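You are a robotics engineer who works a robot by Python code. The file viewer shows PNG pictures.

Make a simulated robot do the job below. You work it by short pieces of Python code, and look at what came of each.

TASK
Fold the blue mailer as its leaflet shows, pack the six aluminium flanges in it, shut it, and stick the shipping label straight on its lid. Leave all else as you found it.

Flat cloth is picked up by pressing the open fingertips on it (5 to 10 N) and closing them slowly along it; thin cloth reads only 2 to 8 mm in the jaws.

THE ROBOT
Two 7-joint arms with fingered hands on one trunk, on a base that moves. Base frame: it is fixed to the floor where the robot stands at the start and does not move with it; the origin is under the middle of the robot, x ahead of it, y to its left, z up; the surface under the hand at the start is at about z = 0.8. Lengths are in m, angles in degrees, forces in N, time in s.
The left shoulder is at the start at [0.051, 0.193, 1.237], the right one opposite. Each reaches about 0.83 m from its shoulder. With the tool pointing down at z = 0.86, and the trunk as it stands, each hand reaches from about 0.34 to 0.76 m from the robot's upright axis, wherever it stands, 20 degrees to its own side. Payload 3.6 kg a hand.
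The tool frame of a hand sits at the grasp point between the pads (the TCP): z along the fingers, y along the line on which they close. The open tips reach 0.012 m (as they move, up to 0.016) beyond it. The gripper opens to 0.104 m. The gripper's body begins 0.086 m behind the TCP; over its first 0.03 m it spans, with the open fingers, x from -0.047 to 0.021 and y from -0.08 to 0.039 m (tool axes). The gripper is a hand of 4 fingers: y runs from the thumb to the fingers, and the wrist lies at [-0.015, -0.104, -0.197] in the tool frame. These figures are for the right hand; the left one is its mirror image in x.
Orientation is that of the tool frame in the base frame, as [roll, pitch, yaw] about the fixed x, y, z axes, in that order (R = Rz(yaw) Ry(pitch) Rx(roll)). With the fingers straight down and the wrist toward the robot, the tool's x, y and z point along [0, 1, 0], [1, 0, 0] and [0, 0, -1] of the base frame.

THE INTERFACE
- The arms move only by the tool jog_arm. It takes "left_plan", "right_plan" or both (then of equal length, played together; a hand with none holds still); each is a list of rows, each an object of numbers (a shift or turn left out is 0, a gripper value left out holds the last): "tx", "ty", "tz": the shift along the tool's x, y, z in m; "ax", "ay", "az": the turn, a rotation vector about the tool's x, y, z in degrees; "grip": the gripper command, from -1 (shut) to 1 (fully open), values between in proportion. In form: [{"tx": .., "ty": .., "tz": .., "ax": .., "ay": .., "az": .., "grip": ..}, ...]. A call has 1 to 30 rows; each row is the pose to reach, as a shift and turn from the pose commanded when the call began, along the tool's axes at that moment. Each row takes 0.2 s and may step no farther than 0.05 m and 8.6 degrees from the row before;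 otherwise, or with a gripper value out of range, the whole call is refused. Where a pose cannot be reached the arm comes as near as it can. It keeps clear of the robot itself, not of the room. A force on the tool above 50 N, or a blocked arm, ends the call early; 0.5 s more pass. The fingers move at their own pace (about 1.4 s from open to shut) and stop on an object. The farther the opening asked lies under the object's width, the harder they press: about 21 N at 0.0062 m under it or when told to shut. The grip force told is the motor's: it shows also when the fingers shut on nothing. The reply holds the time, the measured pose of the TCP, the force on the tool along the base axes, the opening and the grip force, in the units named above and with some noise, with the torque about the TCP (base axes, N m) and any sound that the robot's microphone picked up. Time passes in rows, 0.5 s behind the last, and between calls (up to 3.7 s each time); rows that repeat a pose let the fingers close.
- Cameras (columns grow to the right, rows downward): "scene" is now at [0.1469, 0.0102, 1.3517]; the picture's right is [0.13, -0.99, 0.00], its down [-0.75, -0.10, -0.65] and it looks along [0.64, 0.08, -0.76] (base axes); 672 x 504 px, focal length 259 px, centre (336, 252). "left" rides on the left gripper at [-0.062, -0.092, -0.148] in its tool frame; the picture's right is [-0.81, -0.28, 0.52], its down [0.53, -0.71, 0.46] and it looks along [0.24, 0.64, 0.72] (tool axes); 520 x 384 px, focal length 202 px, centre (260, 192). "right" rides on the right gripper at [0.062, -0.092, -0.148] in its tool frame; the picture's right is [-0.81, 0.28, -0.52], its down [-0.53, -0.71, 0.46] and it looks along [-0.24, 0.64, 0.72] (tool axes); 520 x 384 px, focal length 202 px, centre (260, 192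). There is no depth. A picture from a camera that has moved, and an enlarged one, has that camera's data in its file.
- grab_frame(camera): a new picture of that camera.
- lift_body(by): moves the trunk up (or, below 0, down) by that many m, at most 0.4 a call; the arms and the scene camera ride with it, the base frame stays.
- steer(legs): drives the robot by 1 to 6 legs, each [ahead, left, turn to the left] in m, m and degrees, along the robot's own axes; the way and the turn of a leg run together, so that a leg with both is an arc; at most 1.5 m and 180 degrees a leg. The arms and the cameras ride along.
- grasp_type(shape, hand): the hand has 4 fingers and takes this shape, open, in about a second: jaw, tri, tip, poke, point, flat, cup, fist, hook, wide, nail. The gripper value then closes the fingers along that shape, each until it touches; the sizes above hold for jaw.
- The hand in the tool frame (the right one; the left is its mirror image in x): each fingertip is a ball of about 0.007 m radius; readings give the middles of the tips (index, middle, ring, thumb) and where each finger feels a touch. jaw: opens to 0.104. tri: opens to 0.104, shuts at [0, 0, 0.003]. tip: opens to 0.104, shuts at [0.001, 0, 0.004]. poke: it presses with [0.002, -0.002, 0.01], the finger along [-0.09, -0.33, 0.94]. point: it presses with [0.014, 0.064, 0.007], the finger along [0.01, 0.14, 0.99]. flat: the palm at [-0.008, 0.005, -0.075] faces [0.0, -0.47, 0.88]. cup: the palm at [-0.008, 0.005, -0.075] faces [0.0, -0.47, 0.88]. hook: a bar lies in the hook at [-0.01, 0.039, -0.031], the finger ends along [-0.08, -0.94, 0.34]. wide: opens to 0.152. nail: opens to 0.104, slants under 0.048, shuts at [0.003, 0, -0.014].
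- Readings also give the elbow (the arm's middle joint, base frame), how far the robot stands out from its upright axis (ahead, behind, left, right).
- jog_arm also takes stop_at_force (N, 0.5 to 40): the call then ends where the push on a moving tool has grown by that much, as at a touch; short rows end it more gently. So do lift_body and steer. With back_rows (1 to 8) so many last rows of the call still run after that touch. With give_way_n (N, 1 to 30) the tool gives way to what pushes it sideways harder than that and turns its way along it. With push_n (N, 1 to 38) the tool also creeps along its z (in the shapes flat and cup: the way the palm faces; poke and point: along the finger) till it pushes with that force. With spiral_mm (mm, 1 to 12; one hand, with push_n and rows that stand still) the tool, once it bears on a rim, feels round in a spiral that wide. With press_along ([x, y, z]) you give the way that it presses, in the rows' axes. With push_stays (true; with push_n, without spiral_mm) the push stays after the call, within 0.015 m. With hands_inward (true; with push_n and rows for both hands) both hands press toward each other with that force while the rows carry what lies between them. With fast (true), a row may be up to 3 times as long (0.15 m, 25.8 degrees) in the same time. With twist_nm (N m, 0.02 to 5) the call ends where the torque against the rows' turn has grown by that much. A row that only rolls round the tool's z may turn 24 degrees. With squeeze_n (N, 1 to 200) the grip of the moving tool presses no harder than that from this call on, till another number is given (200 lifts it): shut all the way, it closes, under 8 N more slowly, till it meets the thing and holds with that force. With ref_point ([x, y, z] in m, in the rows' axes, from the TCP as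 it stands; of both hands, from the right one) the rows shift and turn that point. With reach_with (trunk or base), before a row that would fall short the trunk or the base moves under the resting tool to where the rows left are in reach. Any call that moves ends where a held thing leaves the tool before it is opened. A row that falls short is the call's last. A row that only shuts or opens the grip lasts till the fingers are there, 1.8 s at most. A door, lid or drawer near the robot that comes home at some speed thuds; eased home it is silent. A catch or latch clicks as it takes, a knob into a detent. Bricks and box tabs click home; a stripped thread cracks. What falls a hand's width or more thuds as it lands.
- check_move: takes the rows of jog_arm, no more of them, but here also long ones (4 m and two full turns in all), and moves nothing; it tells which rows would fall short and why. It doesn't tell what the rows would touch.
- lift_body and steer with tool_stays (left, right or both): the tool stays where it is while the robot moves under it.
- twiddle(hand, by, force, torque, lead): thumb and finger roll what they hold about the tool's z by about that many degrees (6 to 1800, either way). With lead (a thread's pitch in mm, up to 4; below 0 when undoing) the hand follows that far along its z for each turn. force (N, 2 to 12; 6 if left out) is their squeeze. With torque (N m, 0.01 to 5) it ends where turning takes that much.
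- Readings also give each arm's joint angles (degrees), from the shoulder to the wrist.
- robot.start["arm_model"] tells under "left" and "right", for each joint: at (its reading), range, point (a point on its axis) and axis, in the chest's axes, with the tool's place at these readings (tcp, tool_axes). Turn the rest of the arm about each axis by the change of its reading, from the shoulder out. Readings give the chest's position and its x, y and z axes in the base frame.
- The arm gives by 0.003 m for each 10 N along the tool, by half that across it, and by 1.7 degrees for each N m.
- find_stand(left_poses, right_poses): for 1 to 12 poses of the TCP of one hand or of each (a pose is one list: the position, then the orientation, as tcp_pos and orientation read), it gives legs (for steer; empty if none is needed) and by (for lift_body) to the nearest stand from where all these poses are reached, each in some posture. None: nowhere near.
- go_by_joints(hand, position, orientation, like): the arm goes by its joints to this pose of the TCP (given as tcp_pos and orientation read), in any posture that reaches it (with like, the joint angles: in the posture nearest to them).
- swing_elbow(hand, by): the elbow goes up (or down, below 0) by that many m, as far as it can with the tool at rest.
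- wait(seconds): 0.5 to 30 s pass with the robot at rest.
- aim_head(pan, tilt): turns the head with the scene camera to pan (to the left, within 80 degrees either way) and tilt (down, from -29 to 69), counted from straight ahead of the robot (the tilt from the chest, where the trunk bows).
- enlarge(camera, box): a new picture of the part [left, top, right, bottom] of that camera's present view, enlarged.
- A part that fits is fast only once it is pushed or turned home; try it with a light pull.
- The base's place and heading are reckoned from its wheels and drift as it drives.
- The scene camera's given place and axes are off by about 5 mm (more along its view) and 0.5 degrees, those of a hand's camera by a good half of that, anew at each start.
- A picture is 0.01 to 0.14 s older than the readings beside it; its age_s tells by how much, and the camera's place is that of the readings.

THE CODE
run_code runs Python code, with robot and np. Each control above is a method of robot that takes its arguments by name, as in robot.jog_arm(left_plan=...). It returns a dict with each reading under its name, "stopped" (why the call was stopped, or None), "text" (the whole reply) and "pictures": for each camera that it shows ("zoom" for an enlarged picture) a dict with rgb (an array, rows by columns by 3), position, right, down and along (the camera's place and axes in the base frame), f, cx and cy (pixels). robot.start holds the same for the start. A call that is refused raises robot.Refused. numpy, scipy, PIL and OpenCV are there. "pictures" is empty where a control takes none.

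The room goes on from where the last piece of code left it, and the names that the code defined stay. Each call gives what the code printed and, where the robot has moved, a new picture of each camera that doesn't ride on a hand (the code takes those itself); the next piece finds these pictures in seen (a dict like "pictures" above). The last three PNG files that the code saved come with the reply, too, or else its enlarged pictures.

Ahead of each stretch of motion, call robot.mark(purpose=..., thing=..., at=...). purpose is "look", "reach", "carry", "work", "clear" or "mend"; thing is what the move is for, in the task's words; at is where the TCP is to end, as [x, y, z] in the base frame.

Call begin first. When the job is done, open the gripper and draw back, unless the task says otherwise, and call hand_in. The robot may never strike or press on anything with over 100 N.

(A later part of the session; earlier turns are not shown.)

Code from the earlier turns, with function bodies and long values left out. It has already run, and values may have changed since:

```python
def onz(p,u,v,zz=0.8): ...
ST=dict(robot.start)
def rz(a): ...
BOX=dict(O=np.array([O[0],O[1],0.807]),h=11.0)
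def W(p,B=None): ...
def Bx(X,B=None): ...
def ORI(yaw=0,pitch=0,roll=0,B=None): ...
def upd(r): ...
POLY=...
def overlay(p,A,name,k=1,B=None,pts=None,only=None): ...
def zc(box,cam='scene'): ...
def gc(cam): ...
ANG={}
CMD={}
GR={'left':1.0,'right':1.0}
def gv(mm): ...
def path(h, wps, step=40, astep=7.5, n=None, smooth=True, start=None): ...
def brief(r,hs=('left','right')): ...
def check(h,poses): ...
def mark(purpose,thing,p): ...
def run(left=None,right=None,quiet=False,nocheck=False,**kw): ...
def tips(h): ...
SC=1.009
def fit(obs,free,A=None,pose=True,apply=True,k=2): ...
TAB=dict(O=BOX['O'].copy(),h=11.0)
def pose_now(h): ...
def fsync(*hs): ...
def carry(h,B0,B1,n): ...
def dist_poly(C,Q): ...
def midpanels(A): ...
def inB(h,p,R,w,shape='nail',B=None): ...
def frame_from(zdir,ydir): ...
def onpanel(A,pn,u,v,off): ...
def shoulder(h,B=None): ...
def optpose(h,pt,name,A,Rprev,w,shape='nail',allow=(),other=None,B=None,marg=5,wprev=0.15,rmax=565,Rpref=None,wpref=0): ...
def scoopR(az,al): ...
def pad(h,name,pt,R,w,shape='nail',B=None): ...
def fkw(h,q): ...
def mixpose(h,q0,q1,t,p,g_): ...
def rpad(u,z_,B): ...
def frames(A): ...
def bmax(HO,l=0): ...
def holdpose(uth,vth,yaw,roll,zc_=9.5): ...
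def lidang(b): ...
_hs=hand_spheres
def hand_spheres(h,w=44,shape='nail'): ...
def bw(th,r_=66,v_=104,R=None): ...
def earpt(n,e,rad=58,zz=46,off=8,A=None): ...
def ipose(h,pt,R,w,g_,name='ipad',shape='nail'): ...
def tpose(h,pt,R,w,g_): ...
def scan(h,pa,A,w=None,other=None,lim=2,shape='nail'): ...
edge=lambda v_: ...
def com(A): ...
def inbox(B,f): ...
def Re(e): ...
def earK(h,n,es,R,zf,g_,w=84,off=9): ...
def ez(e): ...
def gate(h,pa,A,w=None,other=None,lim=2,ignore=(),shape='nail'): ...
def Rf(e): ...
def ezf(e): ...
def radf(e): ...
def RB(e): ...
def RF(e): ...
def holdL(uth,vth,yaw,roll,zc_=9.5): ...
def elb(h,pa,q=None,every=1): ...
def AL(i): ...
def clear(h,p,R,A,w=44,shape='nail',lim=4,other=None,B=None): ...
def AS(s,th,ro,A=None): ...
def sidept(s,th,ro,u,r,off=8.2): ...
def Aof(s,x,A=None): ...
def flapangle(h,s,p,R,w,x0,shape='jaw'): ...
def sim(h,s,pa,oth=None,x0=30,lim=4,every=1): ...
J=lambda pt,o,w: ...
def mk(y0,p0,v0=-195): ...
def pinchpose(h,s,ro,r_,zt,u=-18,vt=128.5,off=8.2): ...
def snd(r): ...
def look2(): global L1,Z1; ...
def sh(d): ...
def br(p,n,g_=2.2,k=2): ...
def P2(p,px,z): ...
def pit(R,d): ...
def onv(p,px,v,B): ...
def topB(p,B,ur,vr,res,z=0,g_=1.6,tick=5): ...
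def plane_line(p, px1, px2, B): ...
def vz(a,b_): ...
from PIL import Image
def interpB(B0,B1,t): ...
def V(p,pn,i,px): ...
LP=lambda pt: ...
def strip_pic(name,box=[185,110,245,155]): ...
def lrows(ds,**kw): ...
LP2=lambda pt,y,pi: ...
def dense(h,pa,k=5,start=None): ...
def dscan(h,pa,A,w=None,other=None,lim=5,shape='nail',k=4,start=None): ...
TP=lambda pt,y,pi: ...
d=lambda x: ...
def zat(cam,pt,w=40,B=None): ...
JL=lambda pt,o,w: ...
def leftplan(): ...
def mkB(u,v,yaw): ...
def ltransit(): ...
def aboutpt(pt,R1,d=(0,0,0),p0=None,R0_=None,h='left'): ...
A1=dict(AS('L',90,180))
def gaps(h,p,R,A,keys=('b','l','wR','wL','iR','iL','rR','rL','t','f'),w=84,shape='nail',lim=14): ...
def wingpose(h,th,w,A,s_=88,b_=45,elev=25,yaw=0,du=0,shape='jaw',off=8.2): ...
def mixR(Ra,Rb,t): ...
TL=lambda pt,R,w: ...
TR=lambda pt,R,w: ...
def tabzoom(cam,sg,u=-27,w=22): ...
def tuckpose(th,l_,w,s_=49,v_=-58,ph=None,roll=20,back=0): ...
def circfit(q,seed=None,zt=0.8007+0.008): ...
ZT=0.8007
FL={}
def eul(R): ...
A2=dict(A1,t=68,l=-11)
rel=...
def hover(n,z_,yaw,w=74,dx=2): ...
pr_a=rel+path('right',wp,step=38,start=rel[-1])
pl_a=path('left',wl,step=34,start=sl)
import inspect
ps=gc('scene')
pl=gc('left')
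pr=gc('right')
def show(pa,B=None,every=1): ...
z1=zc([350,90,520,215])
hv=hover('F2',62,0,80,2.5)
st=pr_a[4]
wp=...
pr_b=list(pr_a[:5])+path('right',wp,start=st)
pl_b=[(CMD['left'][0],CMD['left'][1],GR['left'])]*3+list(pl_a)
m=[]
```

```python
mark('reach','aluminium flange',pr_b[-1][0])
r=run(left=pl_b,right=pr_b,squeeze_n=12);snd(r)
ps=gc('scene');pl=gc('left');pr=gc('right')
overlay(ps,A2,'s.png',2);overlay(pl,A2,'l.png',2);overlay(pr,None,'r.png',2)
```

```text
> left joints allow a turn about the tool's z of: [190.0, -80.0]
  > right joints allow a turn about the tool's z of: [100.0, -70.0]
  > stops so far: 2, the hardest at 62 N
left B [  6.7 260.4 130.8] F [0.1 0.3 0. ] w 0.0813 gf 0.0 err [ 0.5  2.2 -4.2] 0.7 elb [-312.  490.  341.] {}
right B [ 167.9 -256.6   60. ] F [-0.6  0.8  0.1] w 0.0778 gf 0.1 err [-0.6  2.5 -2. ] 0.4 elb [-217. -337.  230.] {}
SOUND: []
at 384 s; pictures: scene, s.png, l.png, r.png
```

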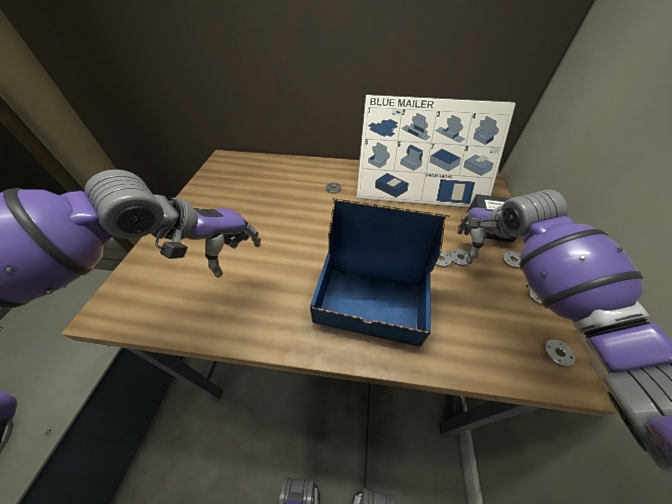

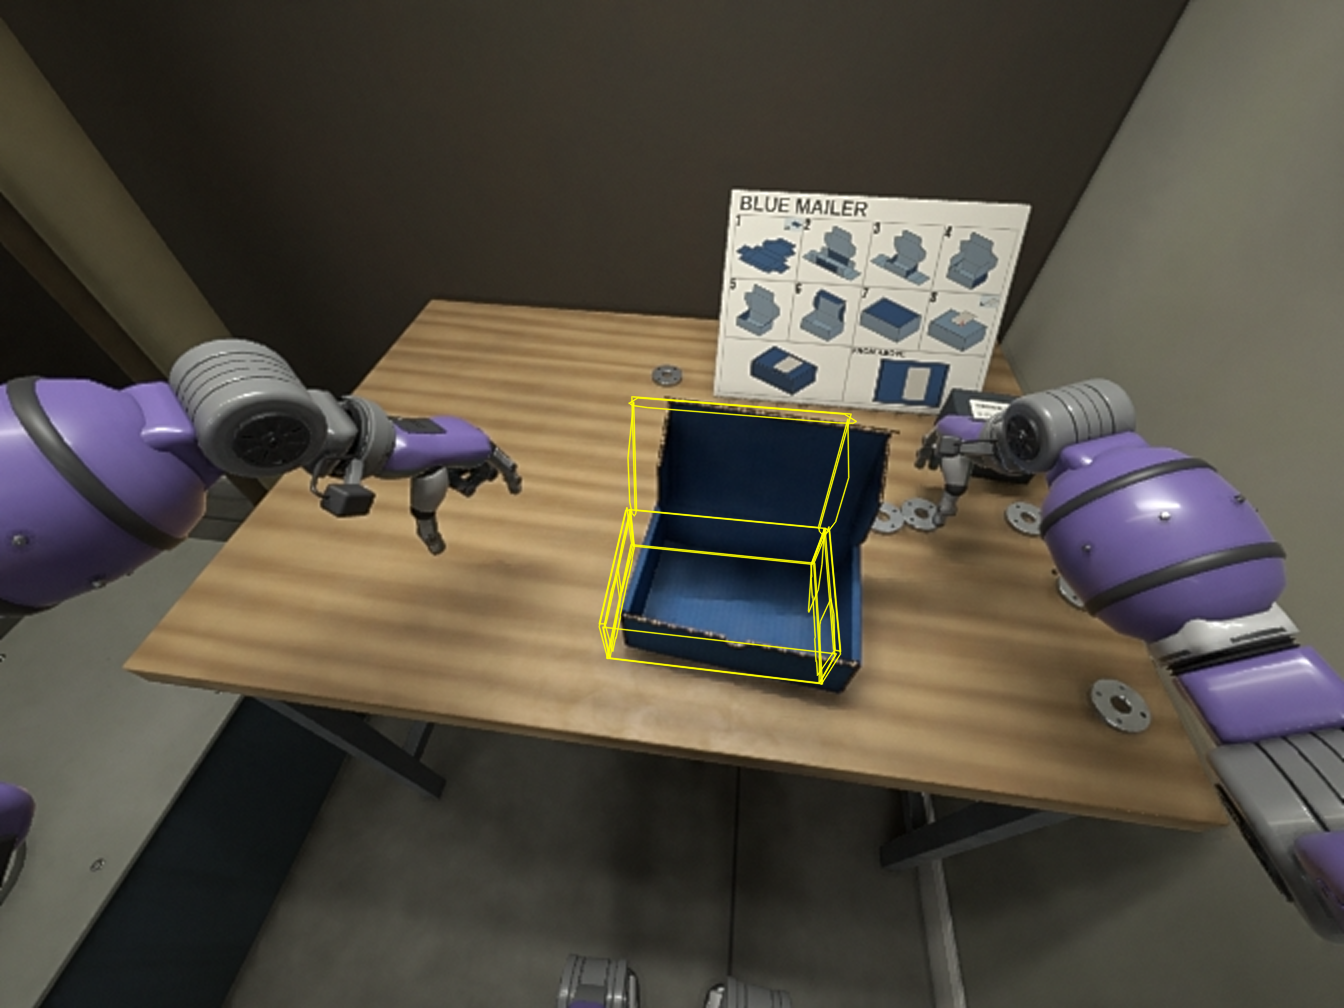

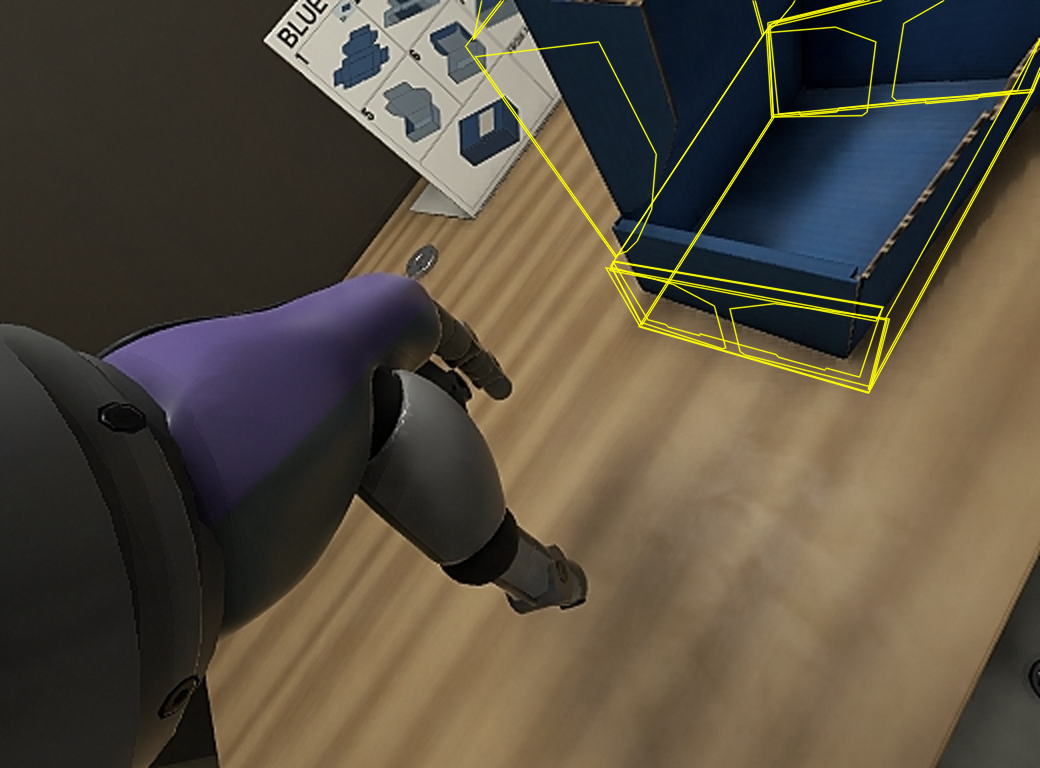

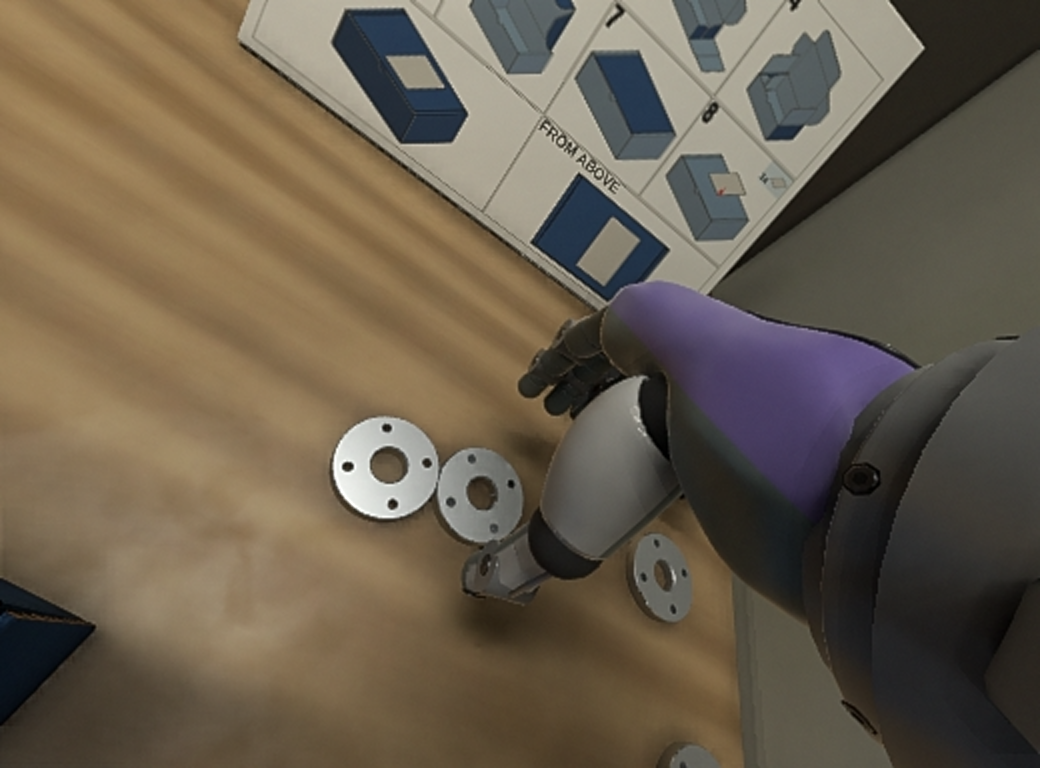

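```python
z1=zc([290,185,470,360]);overlay(z1,None,'z.png',2)
print(z1['rgb'].shape)
print(POLY)
z2=zc([260,0,520,200],'left');overlay(z2,None,'z2.png',2)
```

```text
(504, 672, 3)
{'base': [(-77, -116.7), (77, -116.7), (77, 116.7), (-77, 116.7)], 'f': [(-77, -114), (-150.5, -114), (-150.5, 114), (-77, 114)], 'b': [(77, -114), (151.5, -114), (151.5, 114), (77, 114)], 'l': [(151.5, -107), (299, -107), (299, 107), (151.5, 107)], 't': [(299, -101), (348, -101), (362, -95), (368, -81), (368, 81), (362, 95), (348, 101), (299, 101)], 'eFL': [(-79, 114), (-79, 183), (-82, 186), (-132.4, 186), (-145.3, 161), (-148, 114)], 'eBL': [(79, 114), (79, 183), (82, 186), (132.4, 186), (145.3, 161), (148.5, 114)], 'wL': [(152, 107), (155, 118), (163, 131), (185, 153), (216, 171.5), (269.5, 171.5), (293, 107)], 'sL': [(-77, 116.7), (-77, 192.5), (77, 192.5), (77, 116.7)], 'rL': [(-73.5, 192.5), (-73.5, 199.5), (73.5, 199.5), (73.5, 192.5)], 'iL': [(-73.5, 199.5), (-70.3, 271), (-54, 271), (-53, 274), (-27, 274), (-26, 271), (26, 271), (27, 274), (53, 274), (54, 271), (70.3, 271), (73.5, 199.5)], 'eFR': [(-79, -114), (-79, -183), (-82, -186), (-132.4, -186), (-145.3, -161), (-148, -114)], 'eBR': [(79, -114), (79, -183), (82, -186), (132.4, -186), (145.3, -161), (148.5, -114)], 'wR': [(152, -107), (155, -118), (163, -131), (185, -153), (216, -171.5), (269.5, -171.5), (293, -107)], 'sR': [(-77, -116.7), (-77, -192.5), (77, -192.5), (77, -116.7)], 'rR': [(-73.5, -192.5), (-73.5, -199.5), (73.5, -199.5), (73.5, -192.5)], 'iR': [(-73.5, -199.5), (-70.3, -271), (-54, -271), (-53, -274), (-27, -274), (-26, -271), (26, -271), (27, -274), (53, -274), (54, -271), (70.3, -271), (73.5, -199.5)]}
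at 384 s; pictures: z.png, z2.png
```

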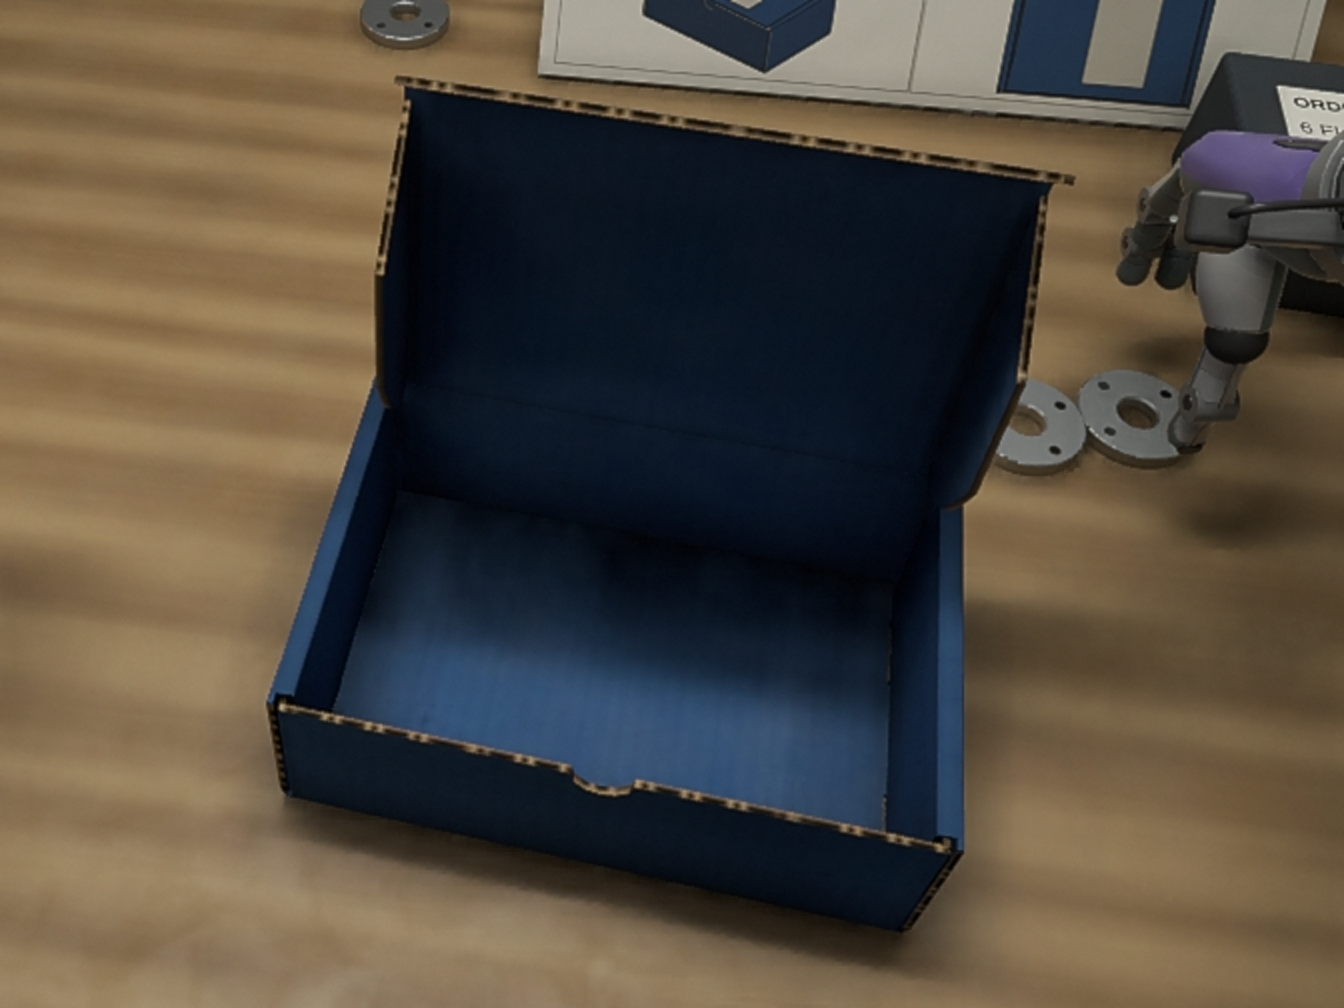

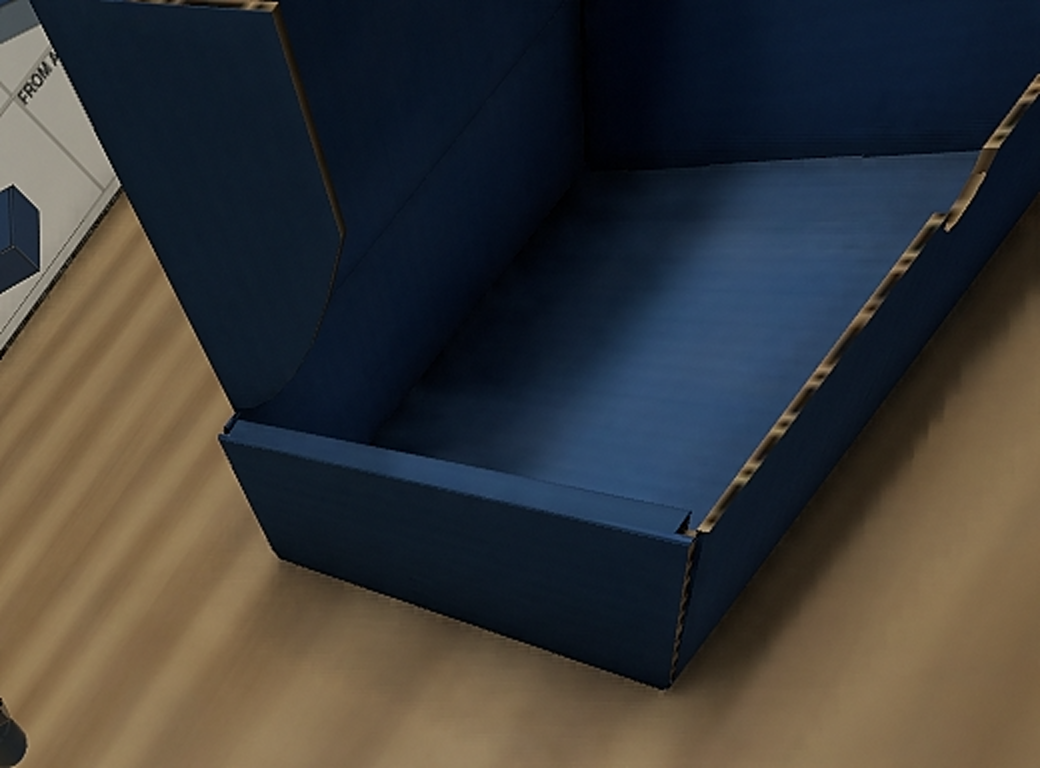

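```python
obs=[(z1,'f',(-150.5,114),(281,706)),(z1,'f',(-150.5,-114),(948,846)),(z1,'sL',(-77,192.5),(268,702)),(z1,'sR',(-77,-192.5),(964,852)),
(z1,'wL',(269.5,171.5),(380,270)),(z1,'wR',(269.5,-171.5),(1023,380)),(z1,'wL',(293,107),(408,102)),(z1,'wR',(293,-107),(1046,194)),(z1,'t',(362,95),(397,79)),(z1,'t',(362,-95),(1074,180)),
(z2,'sL',(-77,192.5),(694,543)),(z2,'sL',(77,192.5),(219,436)),(z2,'wL',(269.5,171.5),(277,8)),(z2,'wL',(216,171.5),(344,234)),(z2,'f',(-150.5,114),(703,531))]
B_,A3=fit(obs,['l','t','wL','wR'],A=A2)
print(Bx(BOX['O'],TAB),BOX['h'])
overlay(z1,A3,'z.png',2)
def flange(p,px,k=2):
    P=np.array([Bx(onz(p,x/k,y/k,ZT+.008),TAB) for x,y in px]);c=P.mean(0);print(c.round(1),np.linalg.norm(P-c,axis=1).round(1));return c
FL['F1']=flange(pr,[(387,427),(427,463),(392,503),(348,466)]);FL['F2']=flange(pr,[(472,458),(511,484),(494,528),(450,502)]);flange(pr,[(657,542),(685,573),(674,609),(643,577)])
print(Bx(onz(z1,1138/2,412/2,ZT+.008),TAB),Bx(onz(z1,1025/2,419/2,ZT+.008),TAB))
```

```text
shift [  3.2 -26.4   0. ] h 5.55 {'l': np.float64(-4.6), 't': np.float64(53.0), 'wL': np.float64(95.2), 'wR': np.float64(92.1)} res mm [-0.1 -0.2  0.   0.6  1.1  0.4 -1.5 -0.7  0.2  1.2 -0.1  0.7  0.5 -0.9 -1.1  0.2  2.9  0.4 -3.1 -0.7  0.7 -1.3  1.5 -0.4 -0.6  0.3  0.6  0.2 -1.1  0.5]
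[ 40.1596 -34.6234   0.    ] 5.547901867782986
[ 199.7 -218.6    5.7] [20.2 20.  19.7 19.9]
[ 210.8 -271.     5.7] [20.3 20.  20.1 20.4]
[ 222.7 -412.     5.7] [20.5 20.6 20.2 21.1]
[ 213.2344 -270.9829    5.7   ] [ 201.8107 -217.8291    5.7   ]
at 384 s; pictures: z.png
```

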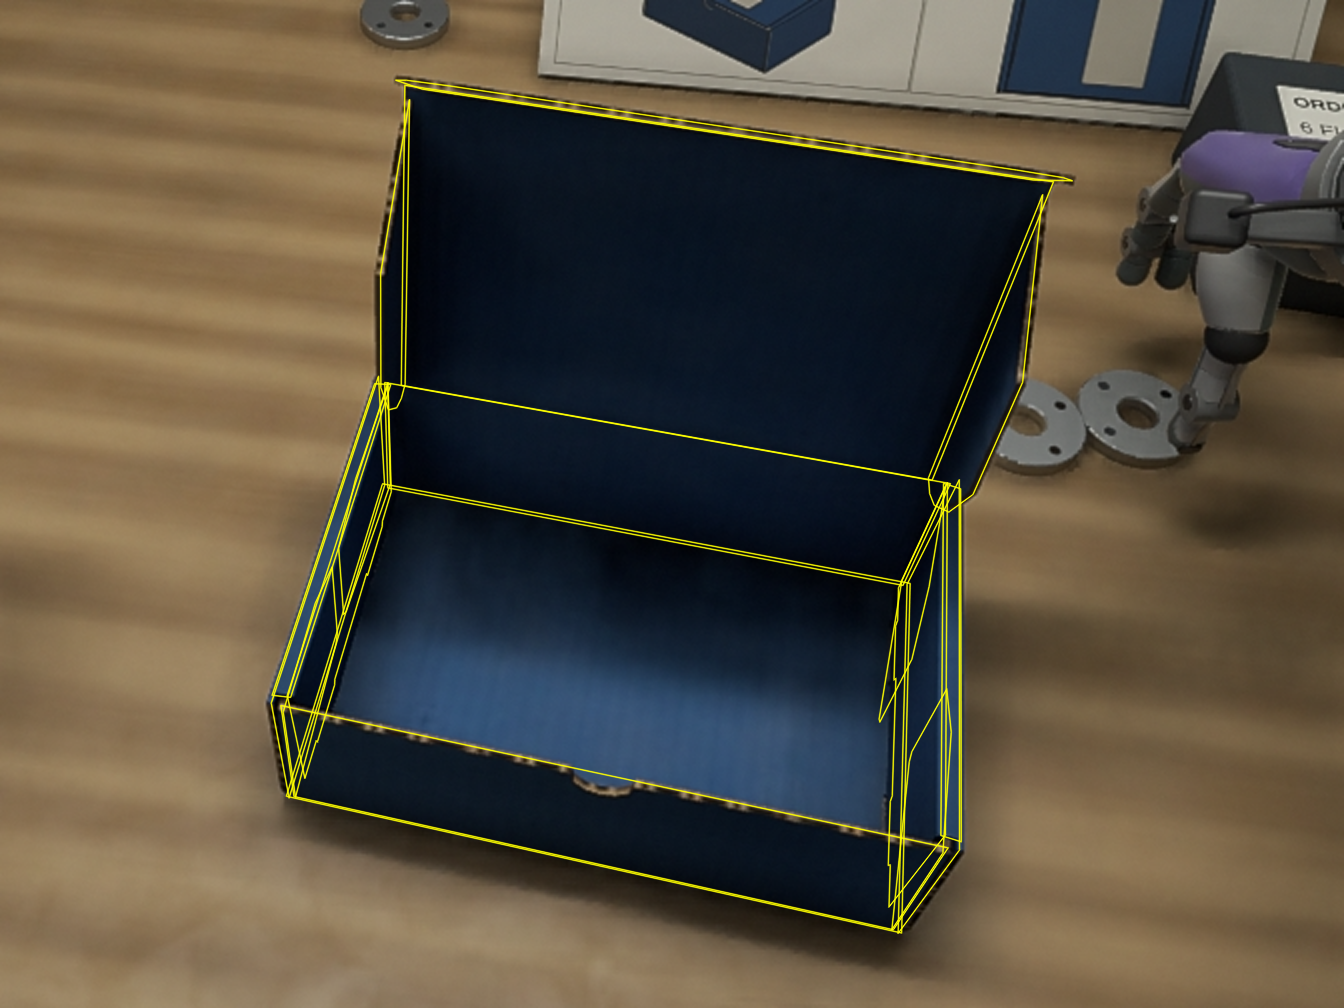

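```python
mark('reach','aluminium flange',hover('F2',10,0,72,2.5)[0])
r=upd(robot.grasp_type(shape='tri',hand='right'));GR['right']=1.0
brief(r,['right']);print(ST['right_fingertips'])
print(Bx(ST['right_tcp_pos'],TAB),Bx(CMD['right'][0],TAB),Bx(pose_now('right')[0],TAB))
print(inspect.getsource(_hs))
pr=gc('right');overlay(pr,None,'r.png',2)
```

```text
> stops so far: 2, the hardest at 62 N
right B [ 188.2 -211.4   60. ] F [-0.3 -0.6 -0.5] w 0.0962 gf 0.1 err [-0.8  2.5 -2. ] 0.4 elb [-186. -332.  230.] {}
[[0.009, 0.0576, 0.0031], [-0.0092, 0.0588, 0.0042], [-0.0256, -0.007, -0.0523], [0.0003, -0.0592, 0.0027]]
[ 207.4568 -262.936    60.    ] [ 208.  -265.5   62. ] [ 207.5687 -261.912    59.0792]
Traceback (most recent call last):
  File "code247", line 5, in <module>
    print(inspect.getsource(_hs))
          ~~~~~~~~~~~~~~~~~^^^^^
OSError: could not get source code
at 385 s; pictures: scene
```

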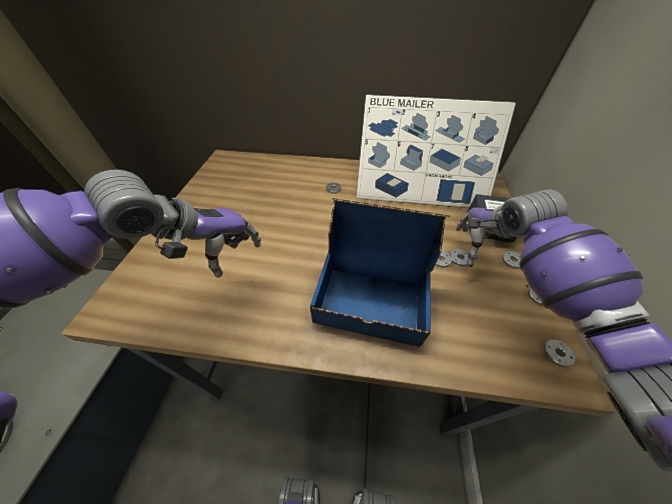

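```python
fsync('right','left')
g=hover('F2',8.8,0,74,0)
pa=path('right',[(g[0]+[0,0,.022],g[1],gv(78)),(g[0]+[0,0,.006],g[1],gv(74)),g],step=20)
show(pa,TAB)
r=run(right=pa,squeeze_n=12)
print(Bx(pose_now('right')[0],TAB),[Bx(t,TAB).round(1) for t in tips('right')])
pr=gc('right');overlay(pr,None,'r.png',2)
```

```text
0 [ 210. -269.   43.] z [ 0.  0. -1.] y [ 1. -0.  0.] w 89
1 [ 211. -271.   26.] z [ 0.  0. -1.] y [ 1. -0.  0.] w 77
2 [ 211. -271.    9.] z [ 0.  0. -1.] y [ 1. -0.  0.] w 74
  > right joints allow a turn about the tool's z of: [90.0, -60.0]
  > stops so far: 2, the hardest at 62 N
right B [ 190.9 -218.8    8.5] F [-0.4 -0.7  0.1] w 0.076 gf 0.1 err [-1.4  0.3 -0.3] 0.2 elb [-189. -322.  218.] {}
[ 211.2705 -271.3599    9.0313] [array([ 254. , -261.1,    3.5]), array([ 254.3, -279.6,    4.8]), array([ 202.7, -296.2,   64.1]), array([ 164.7, -270.5,    5.5])]
at 386 s; pictures: scene, r.png
```

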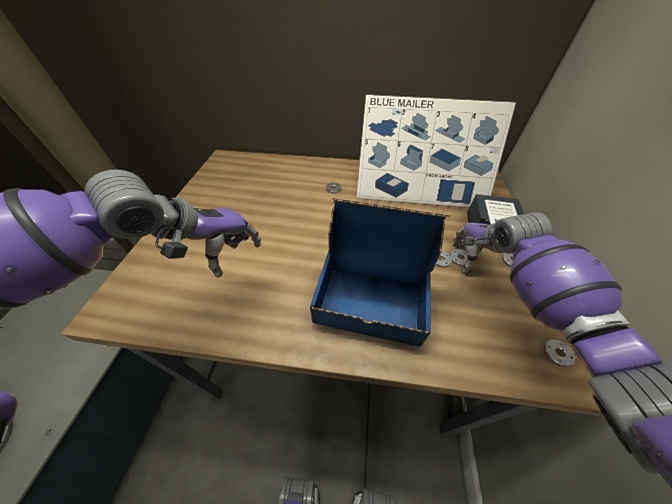

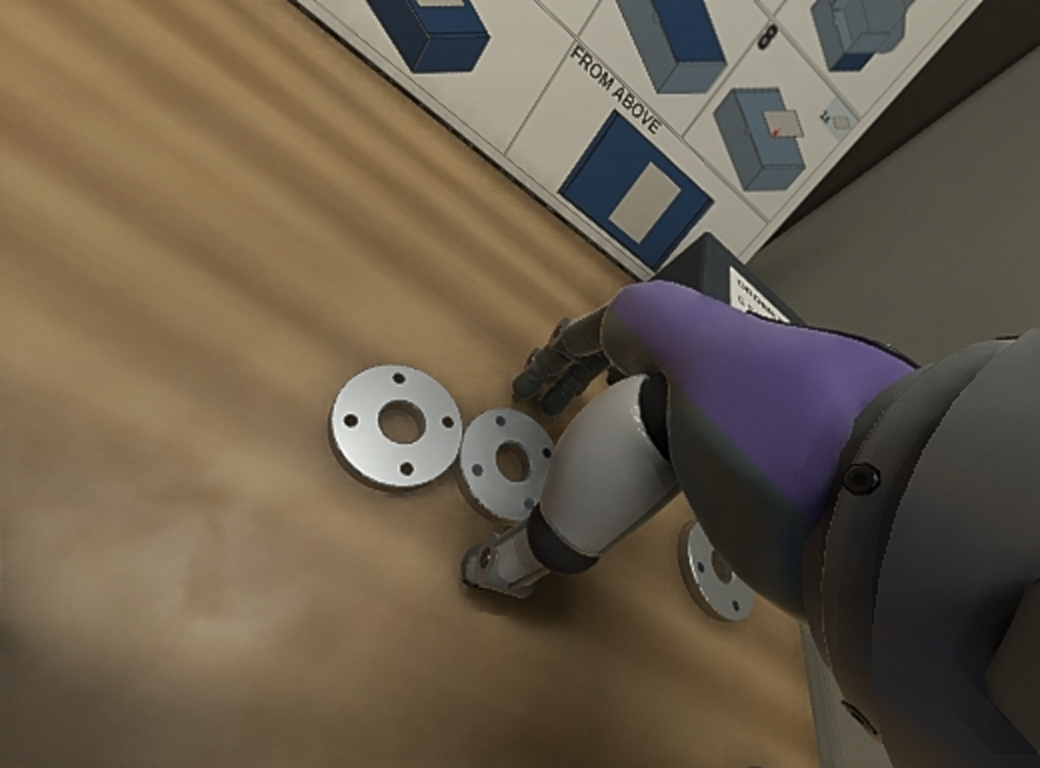

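```python
p,R=CMD['right']
r=run(right=[(p,R,gv(74))]*2+[(p,R,gv(40))],push_n=2,squeeze_n=12)
print(Bx(pose_now('right')[0],TAB),[Bx(t,TAB).round(1) for t in tips('right')],r['t'])
pr=gc('right');overlay(pr,None,'r.png',2)
z1=zc([420,225,500,285]);overlay(z1,None,'z.png',2)
```

```text
> right joints allow a turn about the tool's z of: [90.0, -50.0]
  > stops so far: 2, the hardest at 62 N
right B [ 191.1 -219.1    9.7] F [ 0.9 -0.5  1.7] w 0.0471 gf 12.2 err [ 0.1 -0.1  0.5] 0.0 elb [-189. -322.  218.] {'mean force': [0.52, 0.28, 1.43], 'touch': [[0.0092, 0.0268, 0.0057], [-0.0079, 0.0233, 0.0045], None, [0.0015, -0.0276, 0.0038]]}
[ 209.7955 -271.6839    8.893 ] [array([ 239.3, -262.5,    6. ]), array([ 239.2, -279.6,    5.8]), array([ 202.6, -296.4,   67.4]), array([ 176.6, -270.5,    6.2])] 387.9
at 388 s; pictures: scene, r.png, z.png
```

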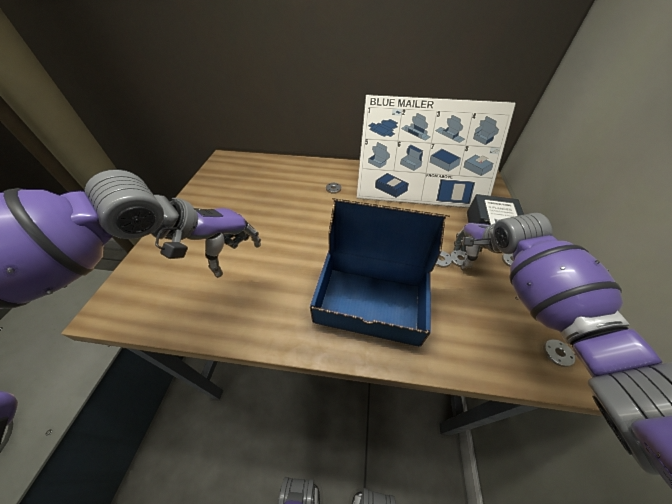

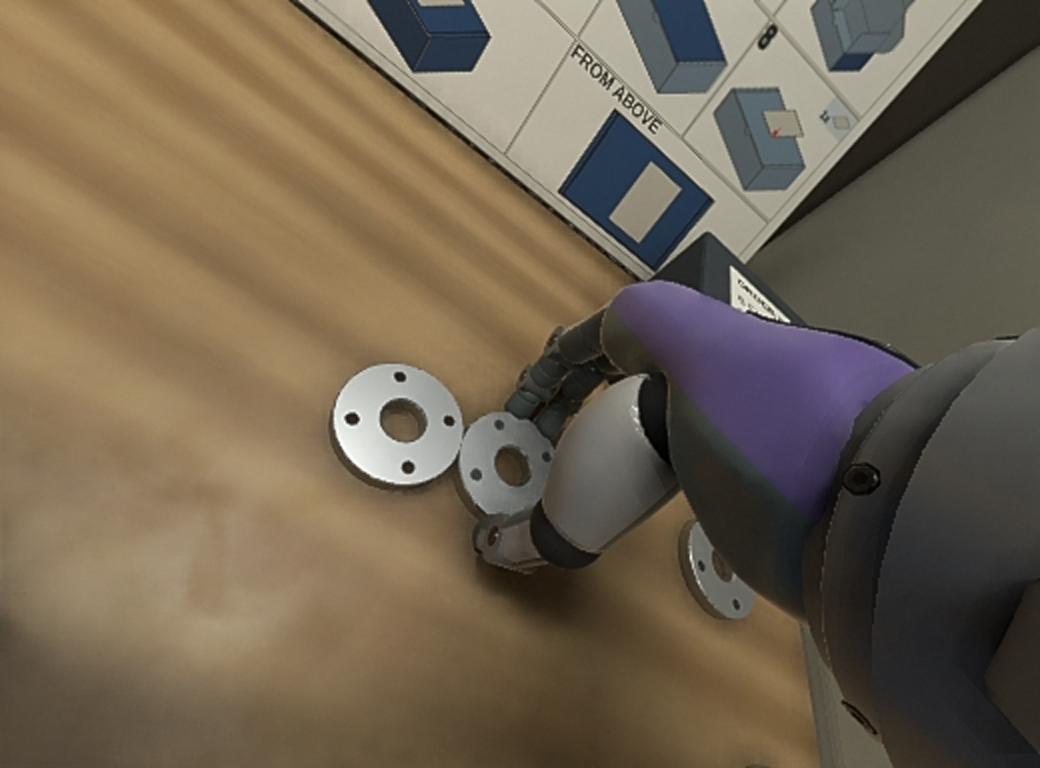

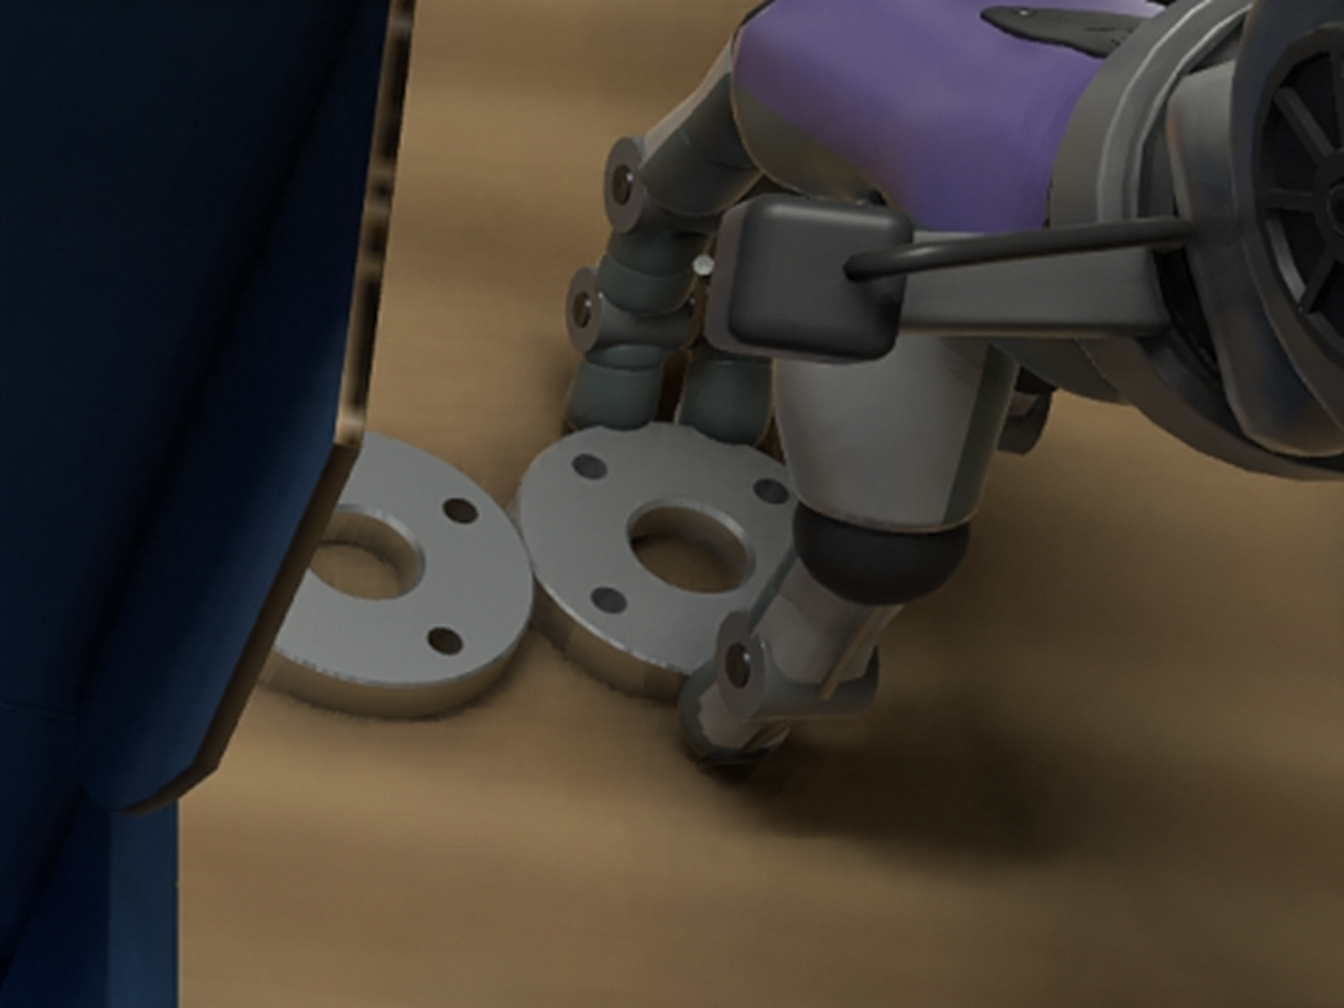

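```python
def flclear(pa,A,h='right',start=None,off=(0,-1.5,7.2)):
    # clearance of the held flange to the mailer's panels
    th=np.linspace(0,2*np.pi,16,endpoint=False);ring=np.c_[27*np.cos(th),27*np.sin(th),np.zeros(16)]
    pts=np.r_[ring+[0,0,4],ring-[0,0,4]]+np.array(off);res={}
    for i,(p,R,g_) in enumerate(dense(h,pa,4,start)):
        C=Bx(p+pts/1000@R.T)
        for k,Q in midpanels(A).items():
            d=dist_poly(C,Q).min()-1
            if d<15 and (k not in res or d<res[k][0]): res[k]=(round(d,1),i/4)
    print('flange',res)
def carry(tgt,z_,via,h='right',yaw=0,g_=None,step=44):
    p,R=CMD[h];R1=ORI(yaw);g_=GR[h] if g_ is None else g_
    up=[(p+[0,0,.006],R,g_),(p+[0,0,.024],R,g_)]
    wp=[(W(v_),mixR(R,R1,min(1,(i+1)/max(1,len(via)-1))),g_) for i,v_ in enumerate(via)]+[(W((tgt[0]-3,tgt[1],z_+50)),R1,g_)]
    pa=up+path(h,wp,start=up[-1],step=step)
    pa+=[(W((tgt[0],tgt[1],z_+22)),R1,g_),(W((tgt[0],tgt[1],z_+7)),R1,g_),(W((tgt[0],tgt[1],z_+1)),R1,g_)]
    return pa
fsync('right')
pa=carry((4,70),11.2,[(130,-222,75),(20,-205,104),(-48,-140,108),(-42,-40,108),(-14,50,100)])
show(pa);print(check('right',pa));dscan('right',pa,A3,w=52,shape='jaw',lim=14);flclear(pa,A3)
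elb('right',pa,every=3)
print(clear('right',*pa[-1][:2],A3,68,'jaw',14))
```

```text
0 [ 191. -220.   15.] z [-0.  0. -1.] y [1.  0.1 0. ] w 40
1 [ 191. -220.   33.] z [-0.  0. -1.] y [1.  0.1 0. ] w 40
2 [ 159. -223.   59.] z [-0.  0. -1.] y [1.   0.09 0.  ] w 40
3 [ 124. -221.   77.] z [-0.  0. -1.] y [1.   0.07 0.  ] w 40
4 [  86. -217.   91.] z [-0.  0. -1.] y [1.   0.06 0.  ] w 40
5 [  46. -210.  100.] z [-0.  0. -1.] y [1.   0.06 0.  ] w 40
6 [   9. -201.  105.] z [-0.  0. -1.] y [1.   0.05 0.  ] w 40
7 [ -29. -175.  107.] z [-0.  0. -1.] y [1.   0.04 0.  ] w 40
8 [ -48. -141.  108.] z [-0.  0. -1.] y [1.   0.03 0.  ] w 40
9 [ -47. -104.  108.] z [-0.  0. -1.] y [1.   0.02 0.  ] w 40
10 [-44. -61. 108.] z [-0.  0. -1.] y [ 1.    0.01 -0.  ] w 40
11 [-39. -20. 108.] z [-0.  0. -1.] y [ 1. -0. -0.] w 40
12 [-26.  23. 105.] z [-0.  0. -1.] y [ 1. -0. -0.] w 40
13 [-12.  53.  98.] z [-0.  0. -1.] y [ 1. -0. -0.] w 40
14 [ 1. 70. 61.] z [-0.  0. -1.] y [ 1.  0. -0.] w 40
15 [ 4. 70. 33.] z [ 0.  0. -1.] y [ 1. -0.  0.] w 40
16 [ 4. 70. 18.] z [ 0.  0. -1.] y [ 1. -0.  0.] w 40
17 [ 4. 70. 12.] z [ 0.  0. -1.] y [ 1. -0.  0.] w 40
every row is in reach
right 18 rows {'tpad/table': (2, -0.75), 'ipad/table': (2, -0.75), 'tdist/table': (12, -0.75), 'ringpad/table': (7, -0.75), 'midpad/table': (3, -0.75), 'iprox/wR': (7, 8.75), 'imid/wR': (8, 8.75), 'mid/wR': (5, 9.25), 'ring/wR': (5, 9.5), 'palm/wL': (9, 14.0), 'midpad/base': (2, 17.0), 'tpad/base': (2, 17.0), 'ipad/base': (1, 17.0), 'ringpad/base': (6, 17.0), 'tdist/base': (12, 17.0)}
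flange {'iL': (np.float64(12.9), 16.75), 'base': (np.float64(1.0), 17.75)}
[-179. -339.  222.] [ 105. -288.  212.] 0.0 [ 56.  30. -29.  71.  30. -57.  16.]
[-227. -383.  221.] [  38. -280.  275.] 0.0 [ 47.  39. -25.  98.  30. -71.  27.]
[-295. -416.  221.] [ -75. -246.  302.] 0.0 [ 31.  47. -20. 128.  26. -83.  42.]
[-276. -347.  174.] [-122. -141.  305.] 0.0 [  34.   32.  -35.  137.    7. -100.   50.]
[-211. -236.  162.] [-89. -15. 302.] 0.0 [  46.   12.  -50.  120.   -4. -106.   54.]
[-209. -205.  160.] [-55.  30. 231.] 0.0 [ 47.   6. -54. 100.  -8. -91.  58.]
{'tpad/base': 2, 'ipad/base': 1, 'tdist/base': 12, 'ringpad/base': 6, 'midpad/base': 2, 'iprox/b': 13, 'ring/b': 13, 'mid/b': 14, 'midpad/table': 4, 'tpad/table': 4, 'ringpad/table': 9, 'ipad/table': 4}
at 388 s; pictures: scene
```

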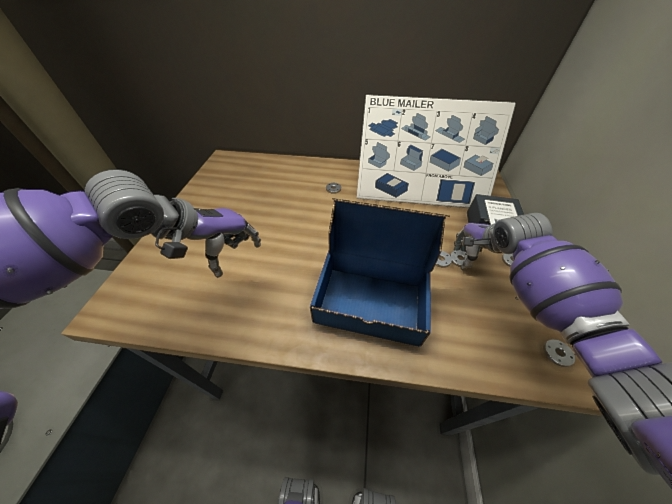

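```python
pa=carry((4,67),11.2,[(125,-224,72),(10,-210,100),(-62,-140,106),(-54,-40,106),(-18,46,98)])
c=check('right',pa);print(c);res=dscan('right',pa,A3,w=52,shape='jaw',lim=14);flclear(pa,A3)
if c.startswith('every'):
    mark('carry','aluminium flange',pa[-1][0])
    r=run(right=pa);snd(r);print(ST['stands out'])
    print(Bx(pose_now('right')[0]))
    pr=gc('right');overlay(pr,None,'r.png',2)
    z1=zc([290,185,470,360]);overlay(z1,A3,'z.png',2)
```

```text
every row is in reach
right 18 rows {'tpad/table': (2, -0.75), 'ipad/table': (2, -0.75), 'tdist/table': (12, -0.75), 'ringpad/table': (7, -0.75), 'midpad/table': (3, -0.75), 'palm/wL': (12, 14.0), 'midpad/base': (2, 17.0), 'tpad/base': (2, 17.0), 'ipad/base': (1, 17.0), 'ringpad/base': (6, 17.0), 'tdist/base': (12, 17.0)}
flange {'base': (np.float64(1.0), 17.75)}
  > right joints allow a turn about the tool's z of: [60.0, -170.0]
  > stops so far: 2, the hardest at 62 N
right B [ 5.3 68.2 12.6] F [-0.6 -0.3  2.9] w 0.0462 gf 12.0 err [1.3 1.2 0.4] 0.1 elb [-241. -192.  153.] {'touch': [[0.0077, 0.0249, 0.0035], [-0.0082, 0.0235, 0.0038], None, [0.0012, -0.0292, 0.0054]]}
SOUND: []
[0.526, 0.26, 0.555, 0.263]
[ 7.1502 68.5167 11.2621]
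at 392 s; pictures: scene, r.png, z.png
```

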